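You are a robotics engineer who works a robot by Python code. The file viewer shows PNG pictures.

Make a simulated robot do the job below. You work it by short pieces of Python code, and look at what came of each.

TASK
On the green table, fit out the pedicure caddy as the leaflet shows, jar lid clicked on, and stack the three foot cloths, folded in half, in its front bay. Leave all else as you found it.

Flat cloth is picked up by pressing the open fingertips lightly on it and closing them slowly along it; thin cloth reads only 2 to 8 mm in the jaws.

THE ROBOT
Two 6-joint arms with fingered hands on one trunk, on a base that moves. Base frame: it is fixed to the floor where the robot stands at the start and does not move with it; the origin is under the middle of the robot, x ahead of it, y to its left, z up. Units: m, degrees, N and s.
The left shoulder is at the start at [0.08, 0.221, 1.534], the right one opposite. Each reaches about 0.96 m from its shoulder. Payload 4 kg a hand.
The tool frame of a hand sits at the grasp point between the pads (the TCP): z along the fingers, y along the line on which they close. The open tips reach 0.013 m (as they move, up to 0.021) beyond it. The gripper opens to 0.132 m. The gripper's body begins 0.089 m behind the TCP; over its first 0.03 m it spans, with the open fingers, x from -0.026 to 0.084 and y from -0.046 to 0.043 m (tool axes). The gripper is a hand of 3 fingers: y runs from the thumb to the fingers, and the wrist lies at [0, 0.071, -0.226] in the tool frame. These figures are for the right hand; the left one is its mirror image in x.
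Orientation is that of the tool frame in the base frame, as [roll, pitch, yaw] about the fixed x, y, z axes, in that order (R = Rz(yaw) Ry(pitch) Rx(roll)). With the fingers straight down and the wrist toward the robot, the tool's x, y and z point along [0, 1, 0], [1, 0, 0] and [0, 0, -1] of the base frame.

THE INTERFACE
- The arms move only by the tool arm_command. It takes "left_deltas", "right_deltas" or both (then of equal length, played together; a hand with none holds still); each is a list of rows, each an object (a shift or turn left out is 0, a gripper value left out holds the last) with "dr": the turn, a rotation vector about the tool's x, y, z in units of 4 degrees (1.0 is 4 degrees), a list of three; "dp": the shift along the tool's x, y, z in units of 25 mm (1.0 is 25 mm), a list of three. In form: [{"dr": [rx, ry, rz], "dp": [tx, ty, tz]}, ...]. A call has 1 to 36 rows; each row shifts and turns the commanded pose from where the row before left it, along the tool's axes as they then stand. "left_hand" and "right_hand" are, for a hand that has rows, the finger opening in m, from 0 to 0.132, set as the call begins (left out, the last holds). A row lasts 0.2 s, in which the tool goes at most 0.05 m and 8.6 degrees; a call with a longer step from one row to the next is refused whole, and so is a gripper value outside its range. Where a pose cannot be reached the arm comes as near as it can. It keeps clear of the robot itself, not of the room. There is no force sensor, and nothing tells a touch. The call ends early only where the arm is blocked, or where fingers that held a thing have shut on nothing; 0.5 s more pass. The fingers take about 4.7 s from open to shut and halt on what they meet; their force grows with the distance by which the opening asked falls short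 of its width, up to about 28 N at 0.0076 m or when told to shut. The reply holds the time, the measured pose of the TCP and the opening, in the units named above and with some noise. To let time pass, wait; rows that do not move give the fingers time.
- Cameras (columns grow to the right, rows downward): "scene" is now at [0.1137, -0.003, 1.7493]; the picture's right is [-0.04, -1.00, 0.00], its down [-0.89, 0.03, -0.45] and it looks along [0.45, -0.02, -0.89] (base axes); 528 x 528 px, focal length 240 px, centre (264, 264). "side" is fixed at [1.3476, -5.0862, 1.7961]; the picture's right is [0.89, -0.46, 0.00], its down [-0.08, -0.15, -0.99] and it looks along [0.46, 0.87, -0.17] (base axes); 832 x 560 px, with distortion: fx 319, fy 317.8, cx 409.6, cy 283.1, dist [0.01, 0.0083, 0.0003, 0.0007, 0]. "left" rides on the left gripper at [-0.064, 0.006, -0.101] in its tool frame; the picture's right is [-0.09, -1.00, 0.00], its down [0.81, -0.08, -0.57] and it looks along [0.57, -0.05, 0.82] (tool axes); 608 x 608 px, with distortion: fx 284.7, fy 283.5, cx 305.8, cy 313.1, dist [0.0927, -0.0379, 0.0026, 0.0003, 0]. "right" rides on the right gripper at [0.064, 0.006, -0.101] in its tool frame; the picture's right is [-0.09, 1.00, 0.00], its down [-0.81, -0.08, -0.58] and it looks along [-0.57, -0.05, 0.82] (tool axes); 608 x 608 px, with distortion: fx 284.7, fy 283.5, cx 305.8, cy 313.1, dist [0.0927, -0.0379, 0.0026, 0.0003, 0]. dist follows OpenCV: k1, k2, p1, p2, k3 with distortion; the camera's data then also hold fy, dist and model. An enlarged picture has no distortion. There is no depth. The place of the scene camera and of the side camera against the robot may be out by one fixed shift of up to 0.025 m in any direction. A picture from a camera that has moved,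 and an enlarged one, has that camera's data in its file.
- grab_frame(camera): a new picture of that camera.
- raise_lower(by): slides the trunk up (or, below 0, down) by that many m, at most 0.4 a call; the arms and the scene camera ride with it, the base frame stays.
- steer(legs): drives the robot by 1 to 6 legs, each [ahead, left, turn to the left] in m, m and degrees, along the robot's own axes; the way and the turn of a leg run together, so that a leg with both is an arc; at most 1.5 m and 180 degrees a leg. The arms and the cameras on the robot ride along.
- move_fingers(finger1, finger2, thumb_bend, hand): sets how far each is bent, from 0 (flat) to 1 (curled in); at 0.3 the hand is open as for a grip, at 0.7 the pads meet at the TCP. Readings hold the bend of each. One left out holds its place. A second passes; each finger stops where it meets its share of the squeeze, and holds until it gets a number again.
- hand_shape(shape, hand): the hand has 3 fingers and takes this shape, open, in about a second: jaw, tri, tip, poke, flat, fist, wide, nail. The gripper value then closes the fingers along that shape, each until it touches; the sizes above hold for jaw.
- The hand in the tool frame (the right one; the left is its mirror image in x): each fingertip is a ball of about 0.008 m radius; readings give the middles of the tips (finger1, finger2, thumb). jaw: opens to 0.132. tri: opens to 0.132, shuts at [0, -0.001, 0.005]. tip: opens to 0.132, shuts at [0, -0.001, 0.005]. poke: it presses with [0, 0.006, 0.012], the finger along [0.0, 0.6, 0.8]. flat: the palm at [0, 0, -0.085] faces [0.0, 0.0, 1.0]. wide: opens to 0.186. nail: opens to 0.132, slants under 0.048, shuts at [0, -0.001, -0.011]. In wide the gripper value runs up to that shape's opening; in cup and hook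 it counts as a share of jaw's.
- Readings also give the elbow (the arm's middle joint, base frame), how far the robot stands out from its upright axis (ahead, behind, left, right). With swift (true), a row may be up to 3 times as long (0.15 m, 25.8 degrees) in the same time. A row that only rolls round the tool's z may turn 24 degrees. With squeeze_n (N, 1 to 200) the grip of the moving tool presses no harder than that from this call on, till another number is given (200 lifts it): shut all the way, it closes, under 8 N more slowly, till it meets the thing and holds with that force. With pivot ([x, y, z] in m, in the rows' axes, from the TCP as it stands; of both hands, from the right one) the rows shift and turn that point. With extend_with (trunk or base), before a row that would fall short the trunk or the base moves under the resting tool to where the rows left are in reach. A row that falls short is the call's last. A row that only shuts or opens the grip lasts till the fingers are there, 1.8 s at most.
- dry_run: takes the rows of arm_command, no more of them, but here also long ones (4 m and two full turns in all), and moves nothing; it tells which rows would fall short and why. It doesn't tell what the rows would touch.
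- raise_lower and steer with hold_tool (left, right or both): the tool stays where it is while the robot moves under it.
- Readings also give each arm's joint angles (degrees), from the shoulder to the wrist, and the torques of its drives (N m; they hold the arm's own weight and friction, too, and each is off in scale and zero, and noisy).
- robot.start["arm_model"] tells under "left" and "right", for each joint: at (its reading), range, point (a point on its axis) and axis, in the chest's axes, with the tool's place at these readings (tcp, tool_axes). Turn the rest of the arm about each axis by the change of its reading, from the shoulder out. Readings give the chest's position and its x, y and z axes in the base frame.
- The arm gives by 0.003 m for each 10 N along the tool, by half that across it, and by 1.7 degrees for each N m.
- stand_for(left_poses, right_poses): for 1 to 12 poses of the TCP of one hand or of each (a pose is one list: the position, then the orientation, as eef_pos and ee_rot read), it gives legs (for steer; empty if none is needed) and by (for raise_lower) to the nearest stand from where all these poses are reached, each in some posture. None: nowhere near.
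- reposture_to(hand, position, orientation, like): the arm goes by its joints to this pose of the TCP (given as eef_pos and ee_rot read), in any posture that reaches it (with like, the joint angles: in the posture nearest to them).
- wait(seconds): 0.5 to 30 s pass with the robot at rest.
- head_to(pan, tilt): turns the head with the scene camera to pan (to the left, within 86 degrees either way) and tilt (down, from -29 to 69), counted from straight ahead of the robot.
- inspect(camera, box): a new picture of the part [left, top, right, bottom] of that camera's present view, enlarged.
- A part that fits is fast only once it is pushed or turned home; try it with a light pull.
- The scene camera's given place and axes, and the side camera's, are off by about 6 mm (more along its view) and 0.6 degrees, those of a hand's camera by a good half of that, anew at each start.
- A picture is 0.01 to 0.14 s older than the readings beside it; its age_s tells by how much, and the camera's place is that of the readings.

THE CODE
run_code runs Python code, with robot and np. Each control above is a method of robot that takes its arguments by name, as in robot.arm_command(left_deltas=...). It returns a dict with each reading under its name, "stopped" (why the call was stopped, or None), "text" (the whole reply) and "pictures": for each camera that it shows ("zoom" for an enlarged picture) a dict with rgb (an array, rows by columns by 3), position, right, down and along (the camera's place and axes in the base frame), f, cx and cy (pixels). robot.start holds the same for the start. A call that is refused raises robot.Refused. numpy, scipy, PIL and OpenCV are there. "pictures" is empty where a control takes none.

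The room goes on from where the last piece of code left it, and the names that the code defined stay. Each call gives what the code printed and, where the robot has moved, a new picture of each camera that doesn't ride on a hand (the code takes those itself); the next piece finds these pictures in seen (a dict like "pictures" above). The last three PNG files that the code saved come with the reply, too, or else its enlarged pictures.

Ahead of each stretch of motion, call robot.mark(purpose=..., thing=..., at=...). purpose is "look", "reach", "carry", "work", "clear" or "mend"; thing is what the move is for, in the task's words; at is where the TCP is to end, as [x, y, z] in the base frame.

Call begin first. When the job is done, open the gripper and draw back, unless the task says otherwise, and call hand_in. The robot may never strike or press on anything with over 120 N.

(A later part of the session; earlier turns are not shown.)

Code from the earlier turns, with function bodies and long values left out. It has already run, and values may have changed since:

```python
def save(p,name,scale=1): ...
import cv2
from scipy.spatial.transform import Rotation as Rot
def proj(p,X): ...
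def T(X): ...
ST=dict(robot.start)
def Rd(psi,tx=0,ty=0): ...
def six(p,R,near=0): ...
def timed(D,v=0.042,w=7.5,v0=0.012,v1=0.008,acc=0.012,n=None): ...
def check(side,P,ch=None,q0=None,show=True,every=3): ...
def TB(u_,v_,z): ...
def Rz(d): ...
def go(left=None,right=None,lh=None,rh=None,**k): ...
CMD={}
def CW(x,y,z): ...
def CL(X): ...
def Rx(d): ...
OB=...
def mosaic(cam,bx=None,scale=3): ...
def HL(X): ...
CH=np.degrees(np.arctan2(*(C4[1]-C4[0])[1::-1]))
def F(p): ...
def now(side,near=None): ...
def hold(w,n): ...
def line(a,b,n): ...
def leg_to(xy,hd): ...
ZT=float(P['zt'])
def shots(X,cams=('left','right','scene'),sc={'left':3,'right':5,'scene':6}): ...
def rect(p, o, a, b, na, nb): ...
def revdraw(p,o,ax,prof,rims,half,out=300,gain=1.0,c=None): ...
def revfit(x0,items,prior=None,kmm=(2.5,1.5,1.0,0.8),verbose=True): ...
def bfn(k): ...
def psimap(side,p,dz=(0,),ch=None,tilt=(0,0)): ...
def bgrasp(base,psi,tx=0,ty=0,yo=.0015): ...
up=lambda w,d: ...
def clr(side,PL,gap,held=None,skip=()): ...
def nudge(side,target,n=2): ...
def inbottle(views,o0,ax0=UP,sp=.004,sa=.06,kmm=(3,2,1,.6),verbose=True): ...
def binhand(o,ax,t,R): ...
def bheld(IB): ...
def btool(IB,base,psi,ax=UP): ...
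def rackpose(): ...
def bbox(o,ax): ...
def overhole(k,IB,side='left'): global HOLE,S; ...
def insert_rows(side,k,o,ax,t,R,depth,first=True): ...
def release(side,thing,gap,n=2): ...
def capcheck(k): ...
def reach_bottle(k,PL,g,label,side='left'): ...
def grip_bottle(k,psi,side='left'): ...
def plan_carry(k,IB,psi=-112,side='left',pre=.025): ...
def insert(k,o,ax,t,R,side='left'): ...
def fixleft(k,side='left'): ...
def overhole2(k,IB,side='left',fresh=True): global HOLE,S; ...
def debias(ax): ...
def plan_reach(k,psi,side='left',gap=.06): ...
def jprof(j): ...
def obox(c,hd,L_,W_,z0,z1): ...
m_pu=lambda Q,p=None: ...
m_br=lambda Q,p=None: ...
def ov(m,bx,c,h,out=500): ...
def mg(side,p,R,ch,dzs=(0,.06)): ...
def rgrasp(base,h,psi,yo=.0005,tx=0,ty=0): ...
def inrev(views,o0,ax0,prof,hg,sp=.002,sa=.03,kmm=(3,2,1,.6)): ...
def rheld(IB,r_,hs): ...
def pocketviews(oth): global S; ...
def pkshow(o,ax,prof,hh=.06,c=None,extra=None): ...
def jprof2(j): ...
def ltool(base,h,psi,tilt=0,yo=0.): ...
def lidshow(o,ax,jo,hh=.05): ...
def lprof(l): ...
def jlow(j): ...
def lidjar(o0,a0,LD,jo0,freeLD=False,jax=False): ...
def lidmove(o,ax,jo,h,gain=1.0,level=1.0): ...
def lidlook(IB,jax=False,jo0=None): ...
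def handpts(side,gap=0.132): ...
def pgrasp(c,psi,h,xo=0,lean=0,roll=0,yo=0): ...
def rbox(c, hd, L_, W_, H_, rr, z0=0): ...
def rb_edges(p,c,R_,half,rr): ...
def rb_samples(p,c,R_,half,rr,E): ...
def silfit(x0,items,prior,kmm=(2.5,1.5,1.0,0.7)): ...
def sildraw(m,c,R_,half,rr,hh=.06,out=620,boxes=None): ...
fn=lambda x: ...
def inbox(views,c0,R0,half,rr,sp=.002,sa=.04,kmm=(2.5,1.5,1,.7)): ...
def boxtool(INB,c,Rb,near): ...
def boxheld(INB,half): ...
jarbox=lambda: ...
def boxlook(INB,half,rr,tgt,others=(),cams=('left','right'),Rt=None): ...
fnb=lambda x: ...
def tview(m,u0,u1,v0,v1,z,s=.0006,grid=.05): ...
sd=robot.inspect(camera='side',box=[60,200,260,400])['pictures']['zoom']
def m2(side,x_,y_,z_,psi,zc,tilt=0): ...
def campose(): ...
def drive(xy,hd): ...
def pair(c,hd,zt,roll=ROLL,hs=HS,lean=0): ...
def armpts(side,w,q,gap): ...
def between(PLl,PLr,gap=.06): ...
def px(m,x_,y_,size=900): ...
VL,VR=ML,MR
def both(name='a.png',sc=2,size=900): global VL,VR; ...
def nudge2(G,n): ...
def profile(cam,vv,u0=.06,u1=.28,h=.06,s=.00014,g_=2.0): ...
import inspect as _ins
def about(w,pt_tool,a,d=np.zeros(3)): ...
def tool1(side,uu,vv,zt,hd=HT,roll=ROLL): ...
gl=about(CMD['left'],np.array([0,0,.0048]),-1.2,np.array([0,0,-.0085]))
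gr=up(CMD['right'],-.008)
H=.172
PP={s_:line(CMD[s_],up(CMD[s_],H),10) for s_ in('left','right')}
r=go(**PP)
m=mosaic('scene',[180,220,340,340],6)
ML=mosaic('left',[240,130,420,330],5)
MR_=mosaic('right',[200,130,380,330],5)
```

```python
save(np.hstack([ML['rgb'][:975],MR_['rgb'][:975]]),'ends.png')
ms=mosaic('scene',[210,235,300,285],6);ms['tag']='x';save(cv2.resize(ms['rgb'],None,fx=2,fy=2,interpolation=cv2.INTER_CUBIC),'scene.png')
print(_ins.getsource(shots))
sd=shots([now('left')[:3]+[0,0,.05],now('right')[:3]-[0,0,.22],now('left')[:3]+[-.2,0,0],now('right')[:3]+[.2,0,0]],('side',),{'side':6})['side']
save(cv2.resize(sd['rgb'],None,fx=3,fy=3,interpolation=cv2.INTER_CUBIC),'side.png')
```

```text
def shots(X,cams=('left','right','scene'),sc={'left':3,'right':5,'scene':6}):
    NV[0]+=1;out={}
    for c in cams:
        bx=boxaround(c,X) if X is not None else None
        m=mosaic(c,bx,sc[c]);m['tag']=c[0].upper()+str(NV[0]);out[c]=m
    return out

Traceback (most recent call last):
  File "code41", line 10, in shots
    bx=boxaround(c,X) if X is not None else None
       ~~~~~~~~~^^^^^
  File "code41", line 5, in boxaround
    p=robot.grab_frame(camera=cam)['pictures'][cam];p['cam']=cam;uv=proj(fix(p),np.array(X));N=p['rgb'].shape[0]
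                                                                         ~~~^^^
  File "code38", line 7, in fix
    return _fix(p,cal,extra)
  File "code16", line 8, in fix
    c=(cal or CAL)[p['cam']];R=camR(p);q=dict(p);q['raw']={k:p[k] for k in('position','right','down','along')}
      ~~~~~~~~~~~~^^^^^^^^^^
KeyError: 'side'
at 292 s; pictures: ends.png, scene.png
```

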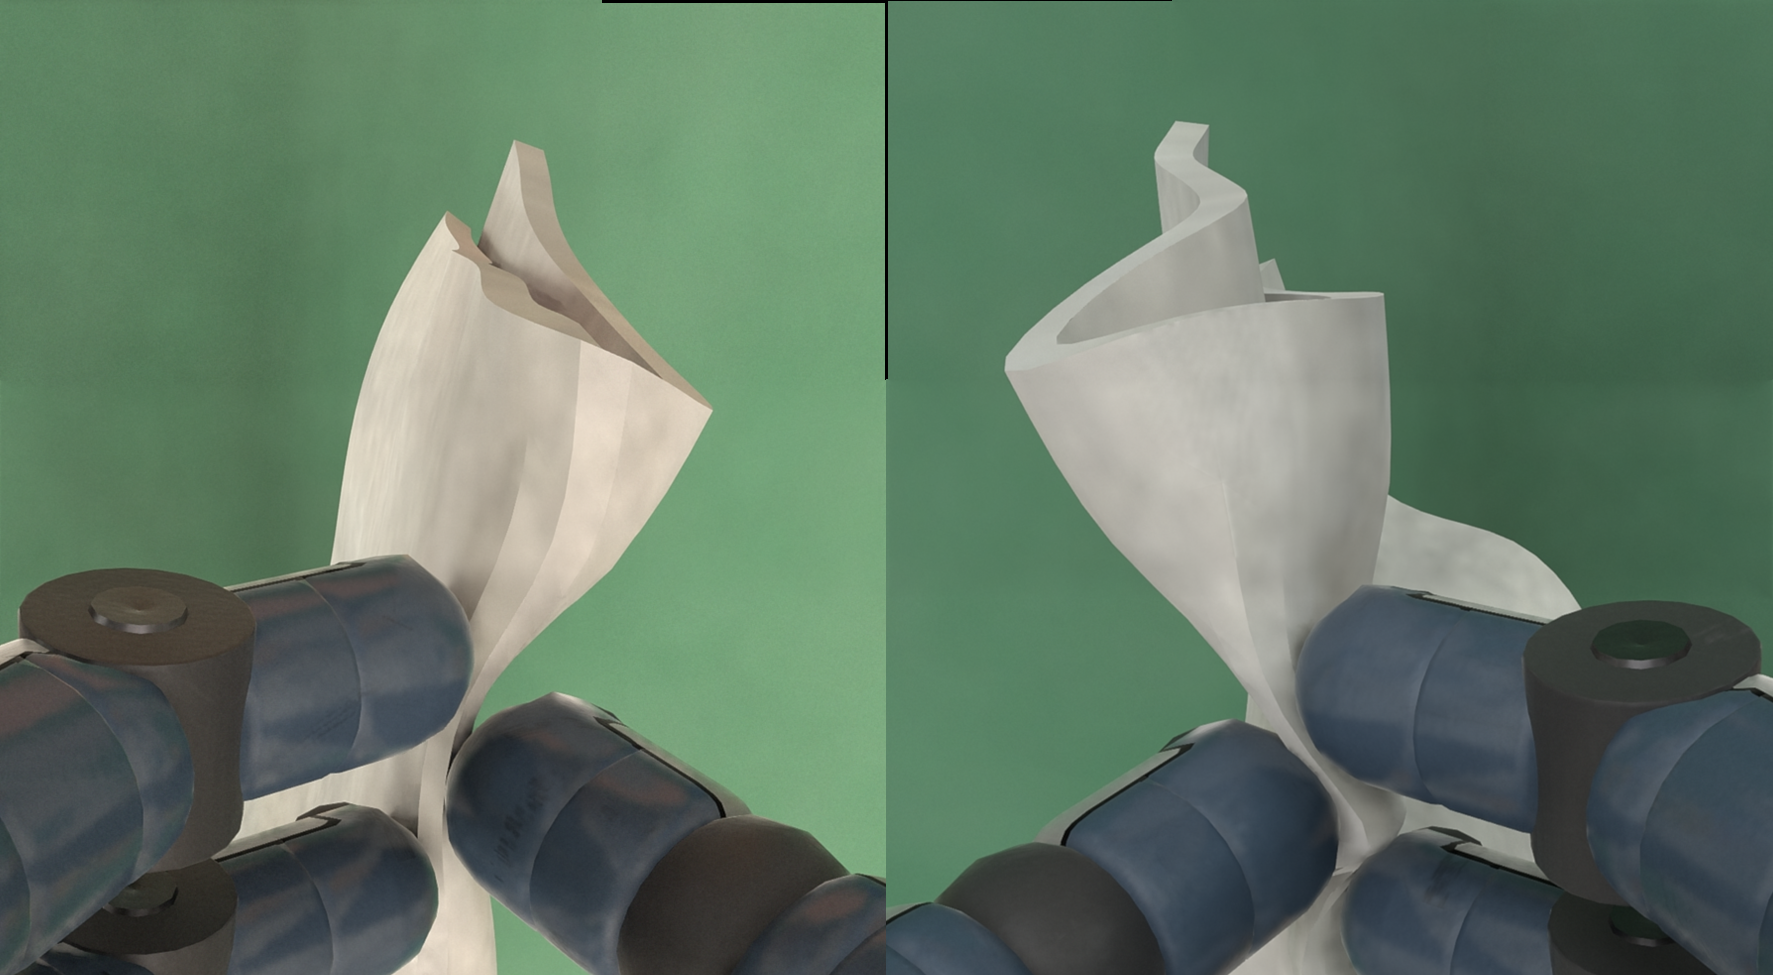

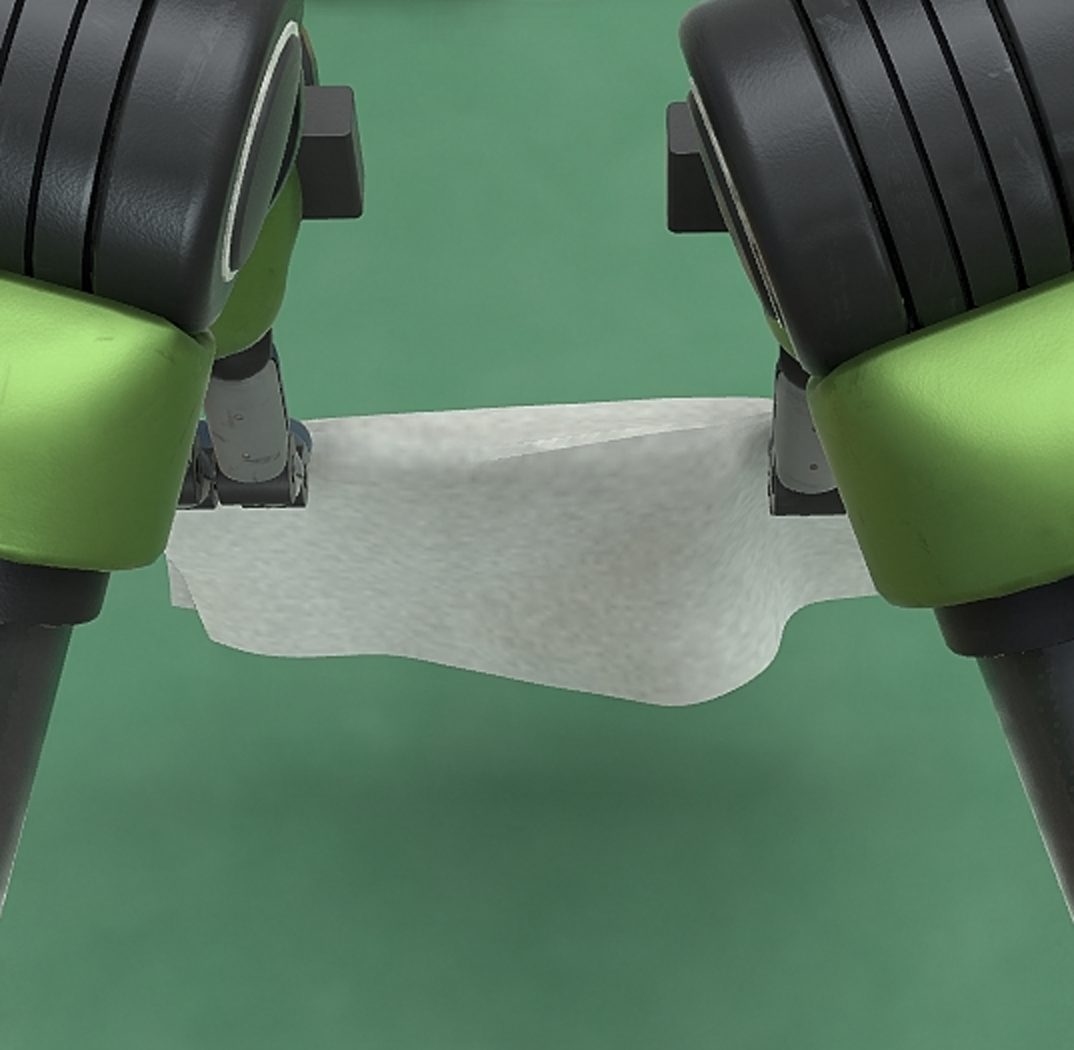

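```python
PIN=np.array([0,-.007,.003])
def pinch(s_):
    w=now(s_);return w[:3]+Rd(*w[3:])@PIN
c0,h0=campose();print(c0,h0,ST['robot x, y, heading'])
x0,y0,hh=ST['robot x, y, heading'];b0=np.array([x0,y0,0])
pl,pr=pinch('left'),pinch('right');mid=(pl+pr)/2;loc=Rz(hh).T@(mid-b0);print('mid in robot',loc.round(4),'span',np.linalg.norm(pl-pr),'dir',np.degrees(np.arctan2(*(pl-pr)[1::-1]))-90)
hd=CH+90;tgt=CW(.156,.10,0);bt=tgt-Rz(hd)@np.r_[loc[:2],0];print('base',bt.round(3),T(bt).round(3))
leg=leg_to(bt[:2],hd);print(leg)
def sweep(leg,n=12):
    out=[];p=np.array(ST['robot x, y, heading'][:2],float);h=ST['robot x, y, heading'][2];N=n*20
    for i in range(N):
        p=p+(Rz(h+leg[2]/N/2)@np.r_[leg[0],leg[1],0])[:2]/N;h+=leg[2]/N
        if i%20==19:out.append((p.copy(),h))
    return out
def legclr(p,h):
    best=9
    for (u0,u1,v0,v1) in((.045,.088,.025,.068),(.012,.055,1.445,1.488)):
        for a in(u0,u1):
            for b in(v0,v1):
                q=np.abs((Rz(h).T@(TB(a,b,0)-np.r_[p,0]))[:2])-[.285-.12,.225-.12]
                best=min(best,np.linalg.norm(np.maximum(q,0))+min(q.max(),0)-.12)
    return best
for p,h in sweep(leg):
    X=[np.r_[p,0]+Rz(h)@np.r_[loc[0],loc[1]+d,0] for d in(.12,-.12)]
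    print(T(np.r_[p,0]).round(3),round(h,1),'leg',round(legclr(p,h),3),'cloth ends in caddy',CL(X[0])[:2].round(3),CL(X[1])[:2].round(3))
```

```text
[-0.1456  0.0438  1.6629] -37.65487920981334 [-0.2145, -0.0433, 54.9]
mid in robot [0.5014 0.0068 1.0046] span 0.15778065800516825 dir 53.453161085247785
base [ 0.412 -0.454  0.   ] [-0.309  0.213]
[-0.062395596096474874, -0.7480269029329748, 13.148706698959074]
[-0.327  0.9  ] 56.0 leg 0.353 cloth ends in caddy [-0.531  0.244] [-0.296  0.194]
[-0.331  0.837] 57.1 leg 0.411 cloth ends in caddy [-0.481  0.226] [-0.245  0.18 ]
[-0.334  0.775] 58.2 leg 0.469 cloth ends in caddy [-0.43   0.209] [-0.194  0.168]
[-0.336  0.712] 59.3 leg 0.468 cloth ends in caddy [-0.38   0.193] [-0.142  0.156]
[-0.337  0.65 ] 60.4 leg 0.413 cloth ends in caddy [-0.329  0.178] [-0.091  0.146]
[-0.337  0.587] 61.5 leg 0.358 cloth ends in caddy [-0.277  0.164] [-0.039  0.136]
[-0.335  0.525] 62.6 leg 0.304 cloth ends in caddy [-0.226  0.151] [0.013 0.128]
[-0.332  0.462] 63.7 leg 0.251 cloth ends in caddy [-0.174  0.139] [0.066 0.12 ]
[-0.328  0.4  ] 64.8 leg 0.199 cloth ends in caddy [-0.121  0.127] [0.118 0.114]
[-0.323  0.337] 65.9 leg 0.15 cloth ends in caddy [-0.069  0.117] [0.171 0.108]
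[-0.317  0.275] 67.0 leg 0.105 cloth ends in caddy [-0.017  0.108] [0.223 0.104]
[-0.309  0.213] 68.0 leg 0.067 cloth ends in caddy [0.036 0.1  ] [0.276 0.1  ]
at 292 s; pictures: none, as the robot has not moved
```

```python
robot.mark(purpose='carry',thing='white foot cloth',at=[float(x) for x in CW(.236,.06,ZT+.04)])
r=drive(bt[:2],hd)
print(r['left_finger_gap'],r['right_finger_gap'])
for s_ in('left','right'):print(s_,CL(pinch(s_)).round(4),now(s_)[3:])
both('cur.png')
ms=mosaic('scene',[190,195,350,325],6);ms['tag']='x';save(ms['rgb'],'scene.png')
```

```text
t 297.0 None leg [-0.062 -0.748 13.149] at [0.4165, -0.461, 67.9] table [-0.312  0.205]
left [-1.3 -0.6 -0.6  0.2 -0.3 -0. ]
right [-1.1 -1.4  1.6 -0.2  0.1 -0.1]
0.0057 0.0066
left [0.077  0.0971 1.0044] [-112.241    -2.6693    1.0582]
right [0.2347 0.094  1.0048] [247.4317  -1.2886   0.3045]
at 297 s; pictures: scene, side, cur.png, scene.png
```

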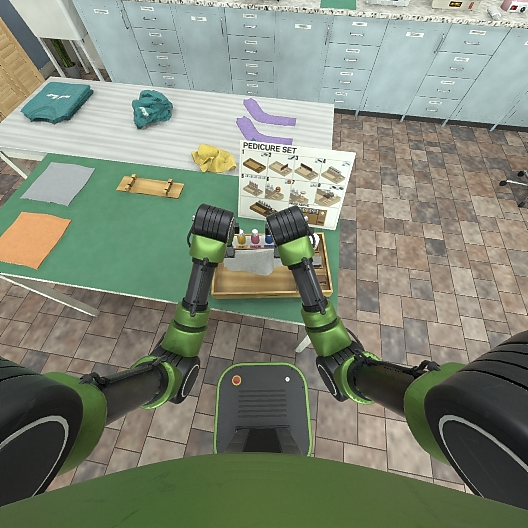

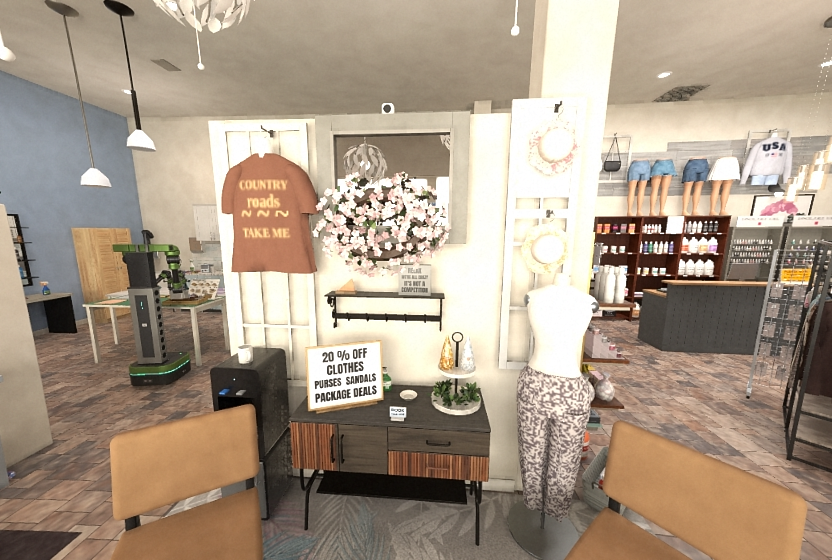

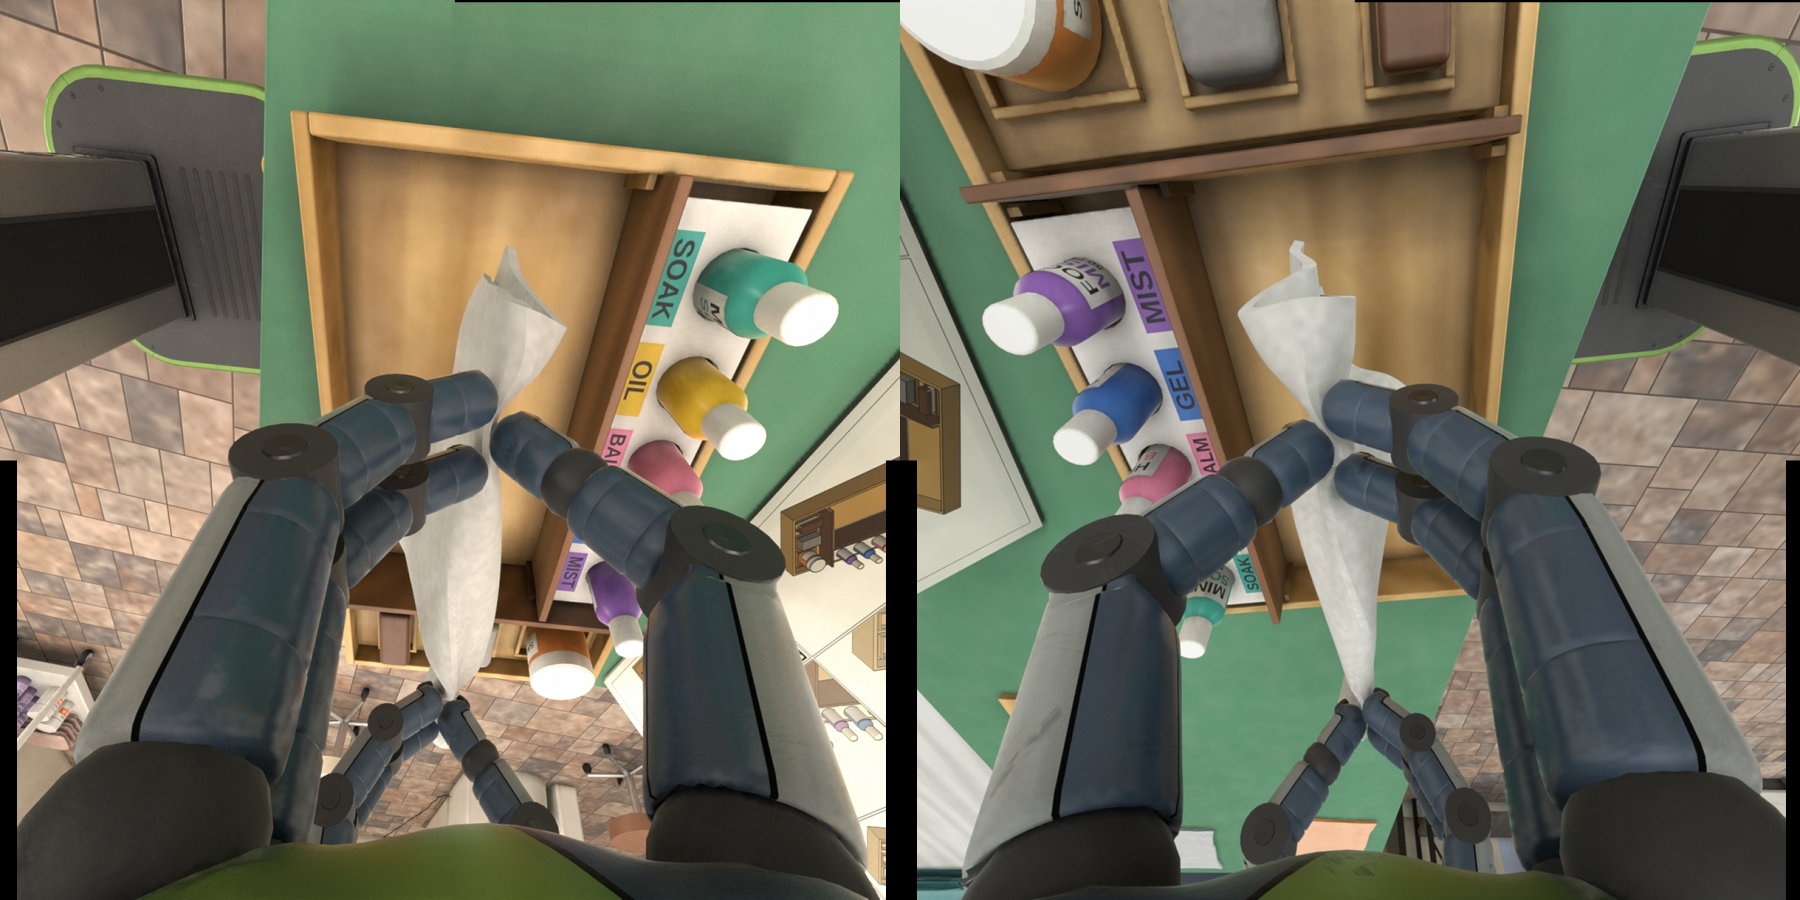

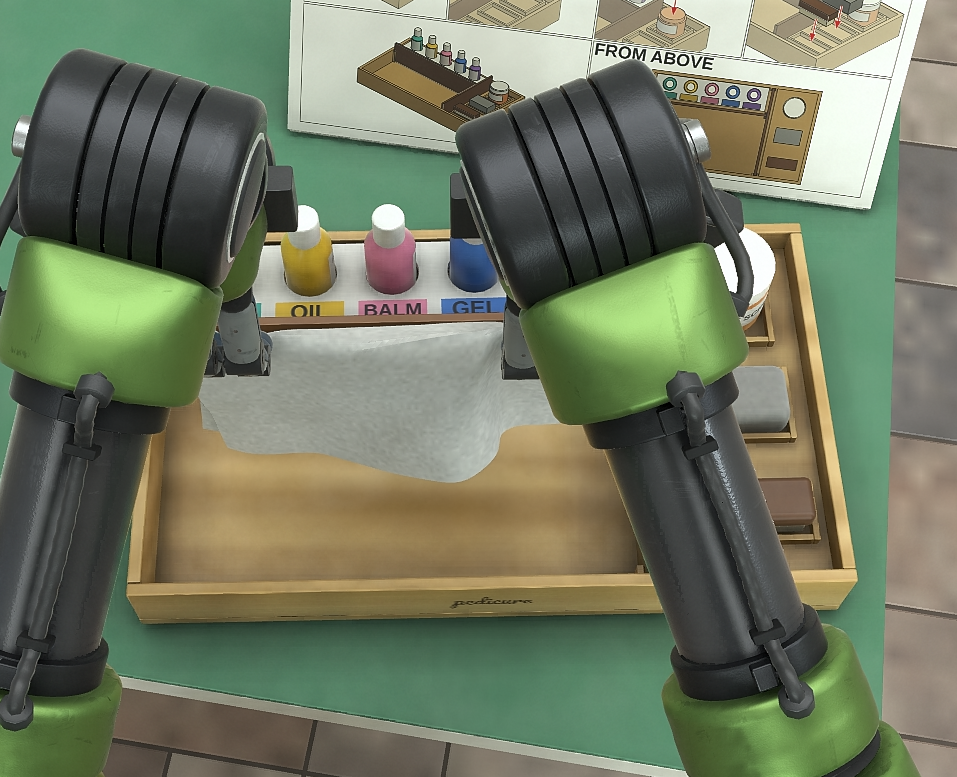

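```python
def ol(m,segs,size=900,col=(255,0,0)):
    im=cv2.resize(m['rgb'],(size,size),interpolation=cv2.INTER_AREA).copy();k=size/m['rgb'].shape[1]
    for a,b in segs:
        X=np.array([a+(b-a)*t_ for t_ in np.linspace(0,1,8)]);q=proj(F(m),X)*k
        cv2.polylines(im,[np.round(q*8).astype(np.int32)],False,col,1,cv2.LINE_AA,3)
    return im
def bayseg():
    S_=[]
    for z,(x0,x1,y0,y1) in((ZT+.010,(.008,.3045,.008,.170)),):
        c=[CW(x0,y0,z),CW(x1,y0,z),CW(x1,y1,z),CW(x0,y1,z)];S_+=[(c[i],c[(i+1)%4]) for i in range(4)]
    S_+=[(CW(.008,.008,ZT+.05),CW(.3045,.008,ZT+.05)),(CW(.008,.008,ZT+.05),CW(.008,.17,ZT+.05)),(CW(.008,.17,ZT+.072),CW(.3045,.17,ZT+.072)),(CW(.3045,.008,ZT+.072),CW(.3045,.17,ZT+.072))]
    return S_
save(np.hstack([ol(VL,bayseg()),ol(VR,bayseg())]),'ov.png')
print(list(OB.keys()) if isinstance(OB,dict) else OB)
```

```text
['table', 'table2', 'leaf', 'caddy', 'long', 'holder', 'rack', 'short', 'teal', 'yel', 'pink', 'blue', 'pur', 'jar', 'pum', 'brush']
at 297 s; pictures: ov.png
```

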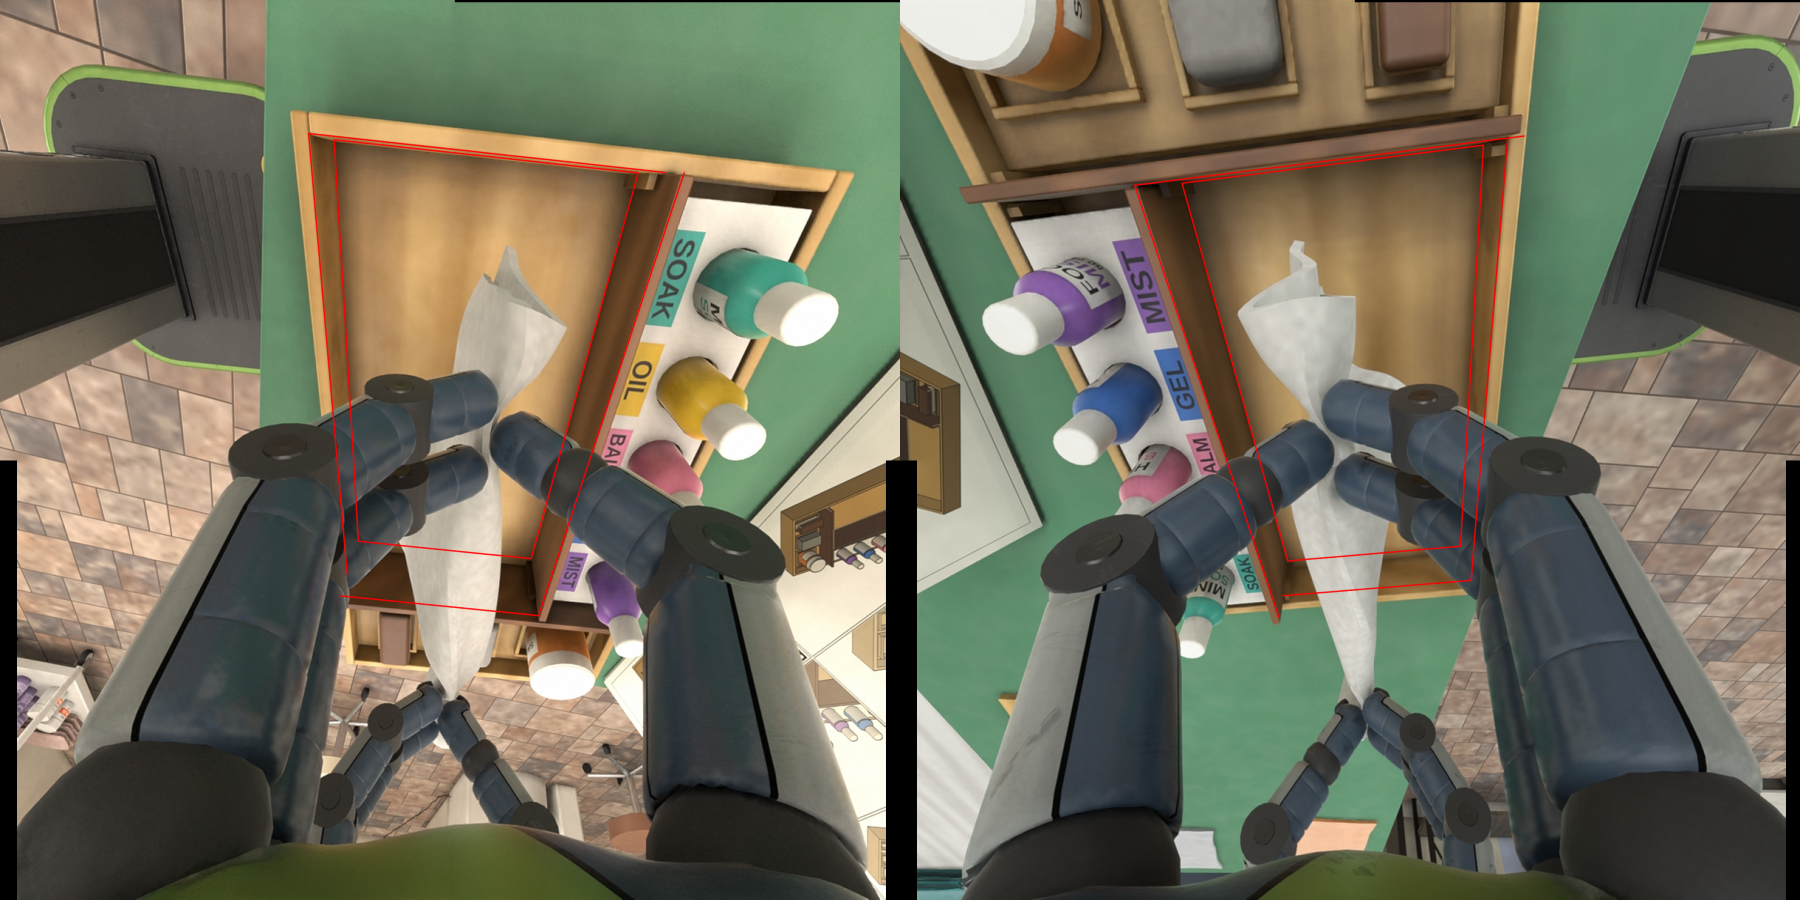

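```python
# side profile of the right hand as the left camera sees it, in the right tool's y-z plane
def handprof(seer,side,xoff,s=.00012):
    w=now(side);R=Rd(*w[3:]);o=w[:3]+R@[xoff,0,0]
    X=[o+R@[0,a,b] for a in(-.06,.06) for b in(-.07,.03)]
    m=shots(X,(seer,),{seer:6})[seer];m['tag']='x'
    im=rect(F(m),o+R@[0,.06,-.07],-R[:,1]*s,R[:,2]*s,int(.12/s),int(.10/s));im=(255*(im/255.)**.7).astype(np.uint8).copy()
    for a in np.arange(-.06,.0601,.01):
        x_=int(round((.06-a)/s));cv2.line(im,(x_,0),(x_,im.shape[0]),(255,0,0),1);cv2.putText(im,'%.2f'%a,(x_+2,12),0,.45,(255,255,0),1)
    for b in np.arange(-.07,.0301,.01):
        y_=int(round((b+.07)/s));cv2.line(im,(0,y_),(im.shape[1],y_),(255,0,0),1);cv2.putText(im,'%.2f'%b,(2,y_-2),0,.45,(255,255,0),1)
    return im
save(handprof('left','right',-.012),'hp.png')
```

```text
at 297 s; pictures: hp.png
```

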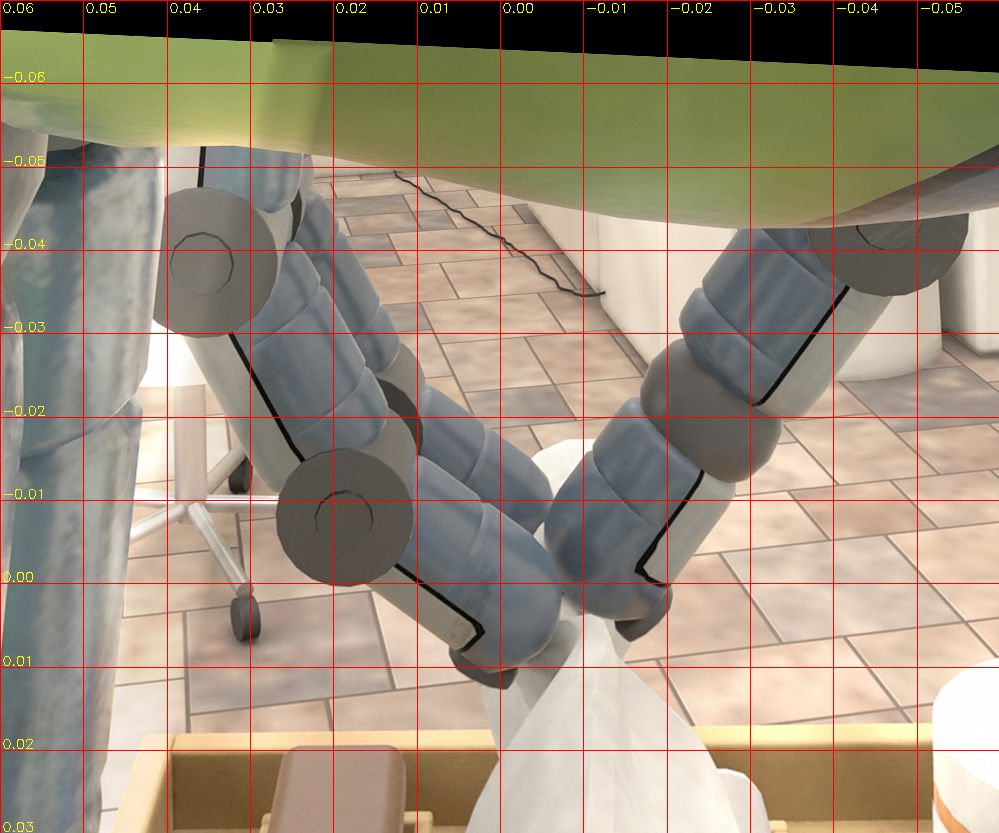

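```python
from scipy.interpolate import PchipInterpolator as PCH
ZF=ZT+.010
def laypath(keys,xs,leans=None,v=.014,n=None):
    """keys: (y,h) of the pinch in the caddy; first key is replaced by where the hand is"""
    out={}
    for s_ in('left','right'):
        w=now(s_);p0=CL(pinch(s_));K=np.array([[p0[0],p0[1],p0[2]]]+[[xs[s_],a,ZF+b] for a,b in keys])
        sl=np.r_[0,np.cumsum(np.linalg.norm(np.diff(K,axis=0),axis=1))];sl/=sl[-1]
        tt=np.linspace(0,1,120);X=PCH(sl,K)(tt)
        ln=np.interp(tt,sl,np.r_[0,leans if leans is not None else np.zeros(len(keys))])
        R0=Rd(*w[3:]);R1=Rd(CH+270);rv=Rot.from_matrix(R0.T@R1).as_rotvec();D=[]
        for t_,x,l in zip(tt,X,ln):
            R=R0@Rot.from_rotvec(rv*min(1,t_*3)).as_matrix()@Rx(l);D.append(six(CW(*x)-R@PIN,R,w[3]))
        D=np.array(D);Pp=timed(D,v=v,v0=.006,v1=.004,acc=.004,n=n);n=len(Pp)-1
        off=CMD[s_]-w;off[3]=(off[3]+180)%360-180
        out[s_]=Pp+off;out[s_][0]=CMD[s_]
    return out
keys=[(.135,.158),(.157,.138),(.158,.122),(.140,.109),(.124,.100),(.100,.083),(.069,.052),(.057,.031),(.055,.022)]
PP=laypath(keys,{'left':.077,'right':.235},v=.013)
for s_ in PP:
    check(s_,PP[s_],show=False);clr(s_,PP[s_],.006,skip=('caddy',))
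print(np.array([CL(w[:3])-[0,0,ZF] for w in PP['right']]).round(3))
```

```text
left rows 20 worst margin(deg,row,joint) (np.float64(7.8), 4, 5) err 0.0000 max dq 2.5 min elbow z 1.07
clear {'hand:table': (0.022, 20)}
right rows 20 worst margin(deg,row,joint) (np.float64(10.8), 5, 5) err 0.0000 max dq 2.5 min elbow z 1.07
clear {'hand:table': (0.02, 20), 'hand:blue': (0.034, 8)}
[[0.235 0.089 0.174]
 [0.235 0.097 0.173]
 [0.235 0.108 0.169]
 [0.235 0.12  0.164]
 [0.235 0.132 0.158]
 [0.235 0.143 0.151]
 [0.235 0.151 0.141]
 [0.235 0.153 0.128]
 [0.235 0.148 0.117]
 [0.235 0.136 0.111]
 [0.235 0.125 0.105]
 [0.235 0.114 0.098]
 [0.235 0.103 0.091]
 [0.235 0.093 0.083]
 [0.235 0.083 0.074]
 [0.235 0.073 0.065]
 [0.235 0.065 0.055]
 [0.235 0.058 0.045]
 [0.235 0.053 0.036]
 [0.235 0.051 0.029]
 [0.235 0.05  0.023]]
at 297 s; pictures: none, as the robot has not moved
```

```python
LAY=PP
r=go(left=LAY['left'][:16],right=LAY['right'][:16])
for s_ in('left','right'):print(s_,(CL(pinch(s_))-[0,0,ZF]).round(4))
both('cur.png')
def bayview(name='scene.png'):
    global MS
    MS=shots([CW(a,b,ZT+c) for a in(-.02,.43) for b in(-.02,.27) for c in(0,.1)],('scene',))['scene'];MS['tag']='x';save(MS['rgb'],name)
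bayview()
```

```text
t 301.6 stopped None
left at [   0.5081    0.0166    0.8993 -112.0001   -0.1302   -0.0553] err [-2.   0.1  0.5  0.1 -0.4 -0.1] gap 0.0057 q [-21.5, -4.4, 0.0, 110.0, -14.6, -68.2, -157.6]
right at [  0.6571  -0.0411   0.8989 248.0003   0.1105  -0.2604] err [ 0.6  0.1  1.8 -0.3  0.2 -0.4] gap 0.0066 q [-25.3, -2.6, 0.0, 108.0, -17.4, -68.9, -153.8]
left [0.0773 0.0784 0.064 ]
right [0.2362 0.0801 0.0637]
at 302 s; pictures: scene, side, cur.png, scene.png
```

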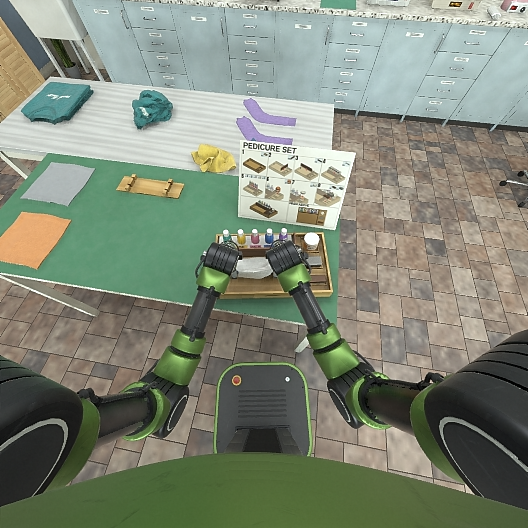

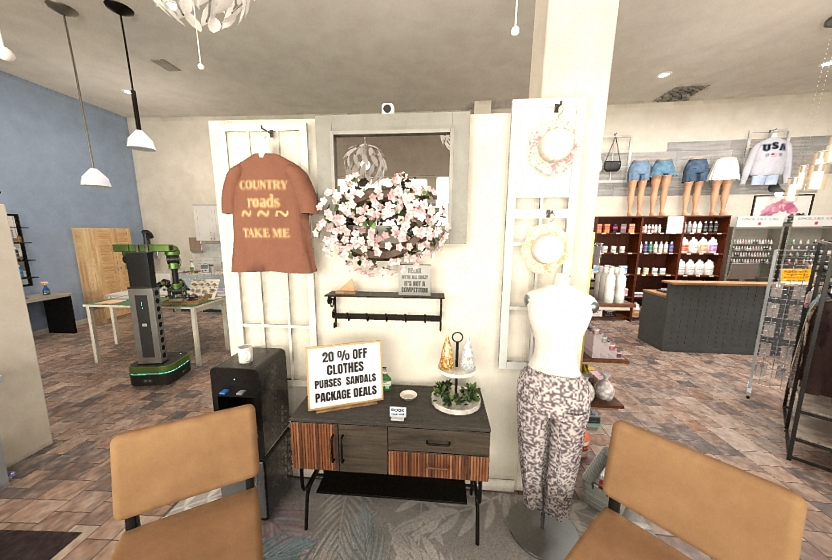

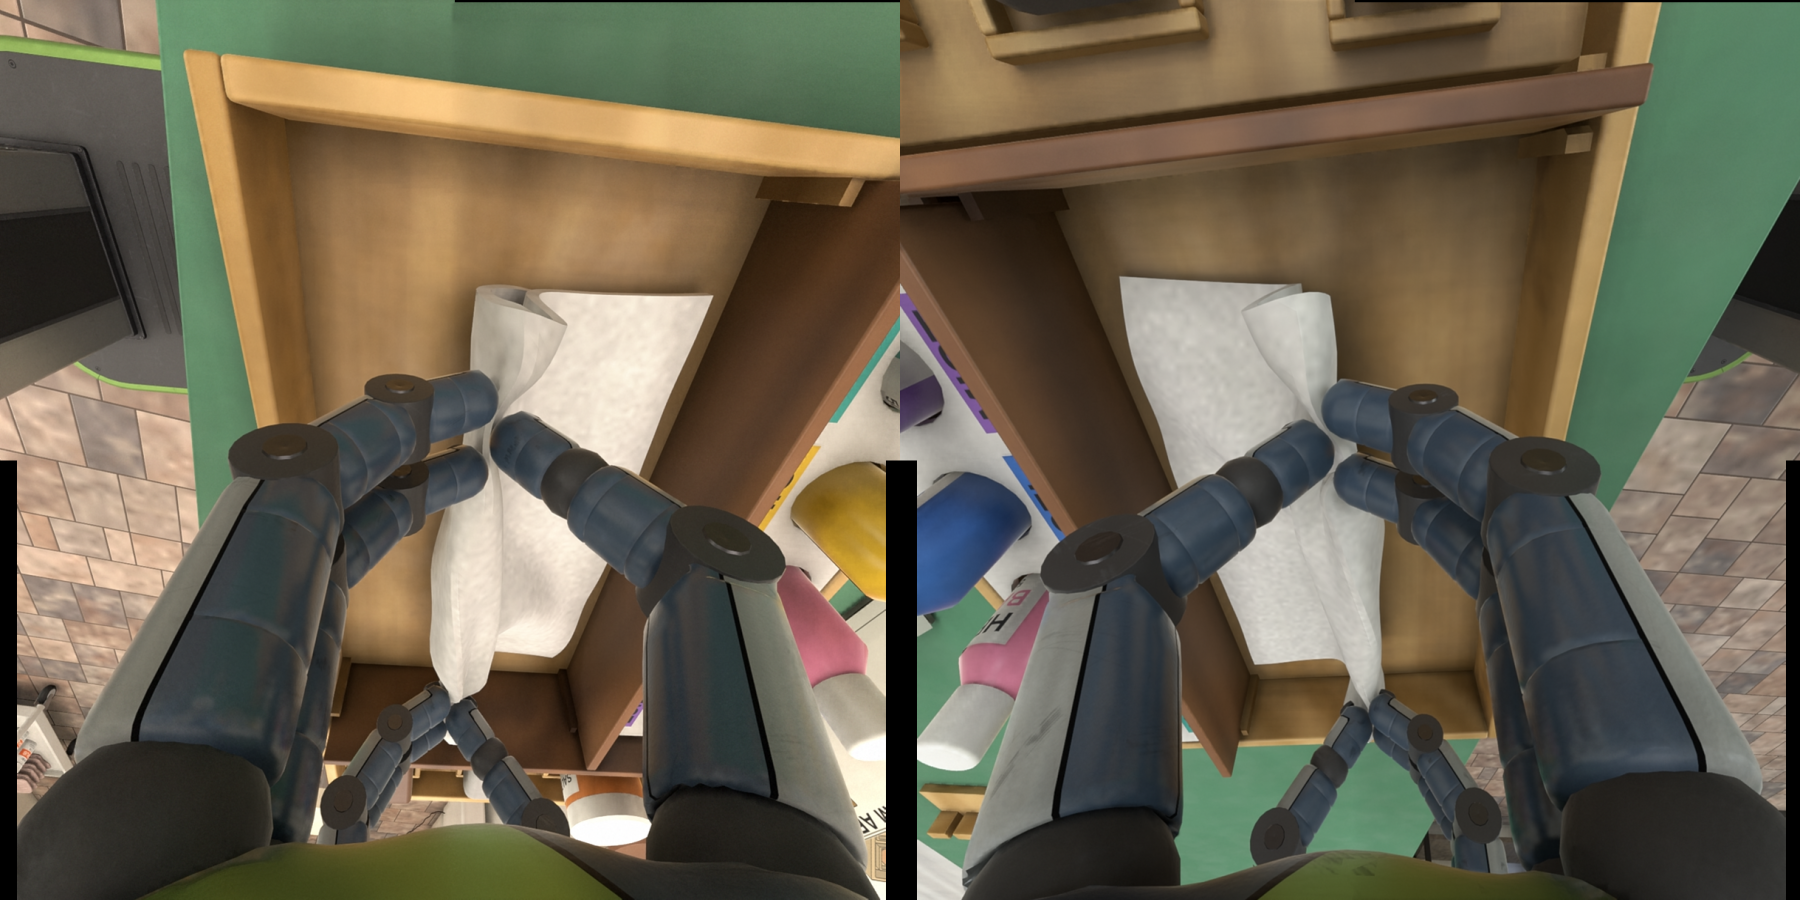

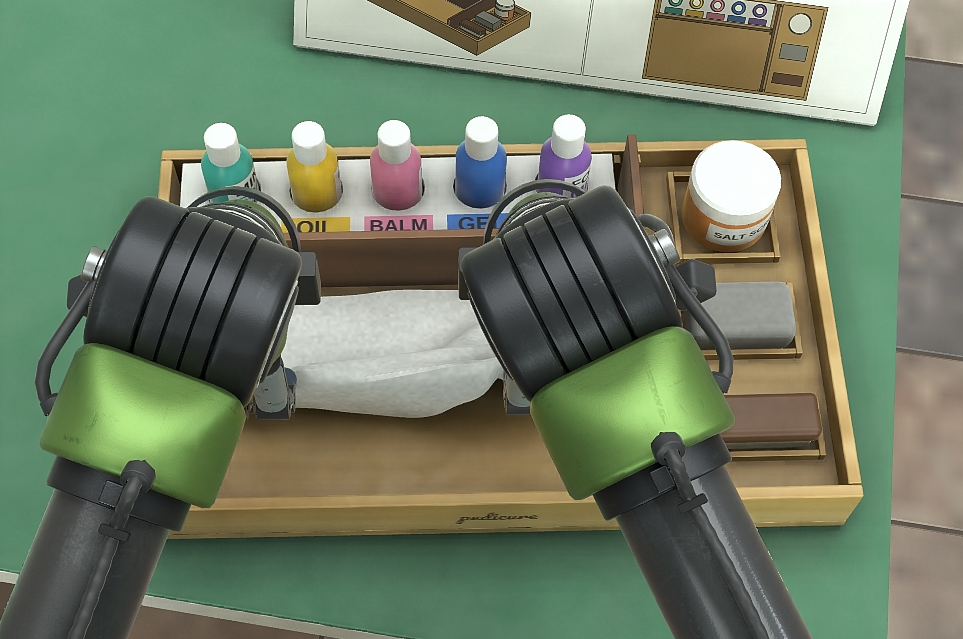

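```python
ex=CW(1,0,0)-CW(0,0,0);ey=CW(0,1,0)-CW(0,0,0)
def cview(m,z,x0=-.005,x1=.32,y0=-.005,y1=.185,s=.00036,grid=.02,gam=1.):
    im=rect(F(m),CW(x0,y1,z),ex*s,-ey*s,int((x1-x0)/s),int((y1-y0)/s));im=(255*(im/255.)**gam).astype(np.uint8).copy()
    for a in np.arange(np.ceil(x0/grid)*grid,x1,grid):
        x_=int(round((a-x0)/s));cv2.line(im,(x_,0),(x_,8),(255,0,0),1);cv2.putText(im,'%d'%round(a*100),(x_-6,20),0,.4,(255,255,0),1)
        for b in np.arange(np.ceil(y0/grid)*grid,y1,grid):cv2.circle(im,(x_,int(round((y1-b)/s))),1,(255,0,0),-1)
    for b in np.arange(np.ceil(y0/grid)*grid,y1,grid):
        y_=int(round((y1-b)/s));cv2.putText(im,'%d'%round(b*100),(2,y_+4),0,.4,(255,255,0),1)
    return im
def ctop(z,gam=1.6): save(np.vstack([np.hstack([cview(VL,z,gam=gam),cview(VR,z,gam=gam)]),np.hstack([cview(MS,z,gam=gam)]*2)]),'top.png')
ctop(ZF+.007)
```

```text
at 302 s; pictures: top.png
```

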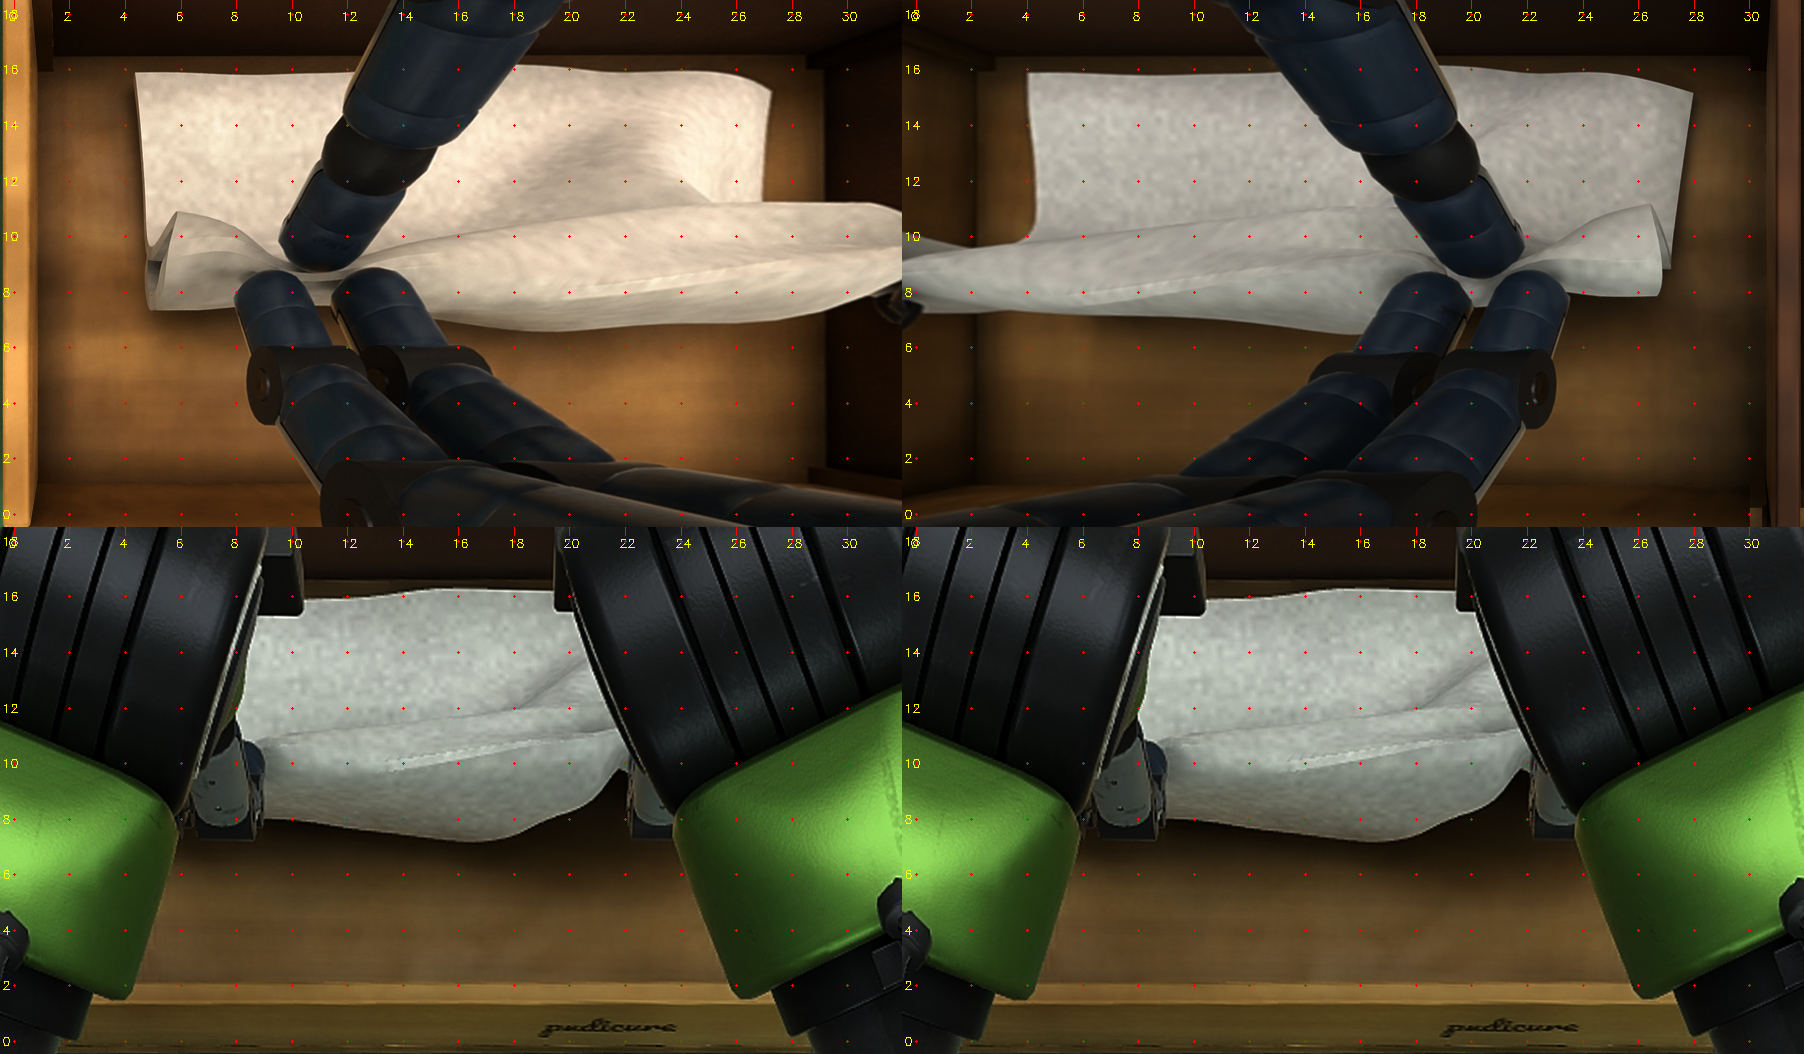

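```python
PP=laypath([(.062,.057),(.048,.049),(.045,.039),(.048,.027)],{'left':.0765,'right':.2365},v=.011)
for s_ in PP:check(s_,PP[s_],show=False)
r=go(**PP)
for s_ in('left','right'):print(s_,(CL(pinch(s_))-[0,0,ZF]).round(4))
both('cur.png');bayview();ctop(ZF+.007)
```

```text
left rows 7 worst margin(deg,row,joint) (np.float64(15.0), 1, 5) err 0.0000 max dq 1.4 min elbow z 1.07
right rows 7 worst margin(deg,row,joint) (np.float64(18.1), 1, 5) err 0.0000 max dq 1.4 min elbow z 1.07
t 303.6 stopped None
left at [   0.4966   -0.0119    0.863  -112.101     0.4835    0.1275] err [-1.3 -0.5  1.2 -0.1 -0.  -0. ] gap 0.0057 q [-23.9, -9.4, 0.0, 108.7, -17.4, -62.5, -153.4]
right at [  0.6448  -0.0711   0.8619 247.9997   0.2051   0.2407] err [ 0.  -0.1  1.4 -0.3  0.3 -0. ] gap 0.0066 q [-27.4, -7.7, 0.0, 106.9, -19.1, -63.6, -149.5]
left [0.0771 0.0479 0.0278]
right [0.236  0.0475 0.0268]
at 304 s; pictures: scene, side, cur.png, scene.png, top.png
```

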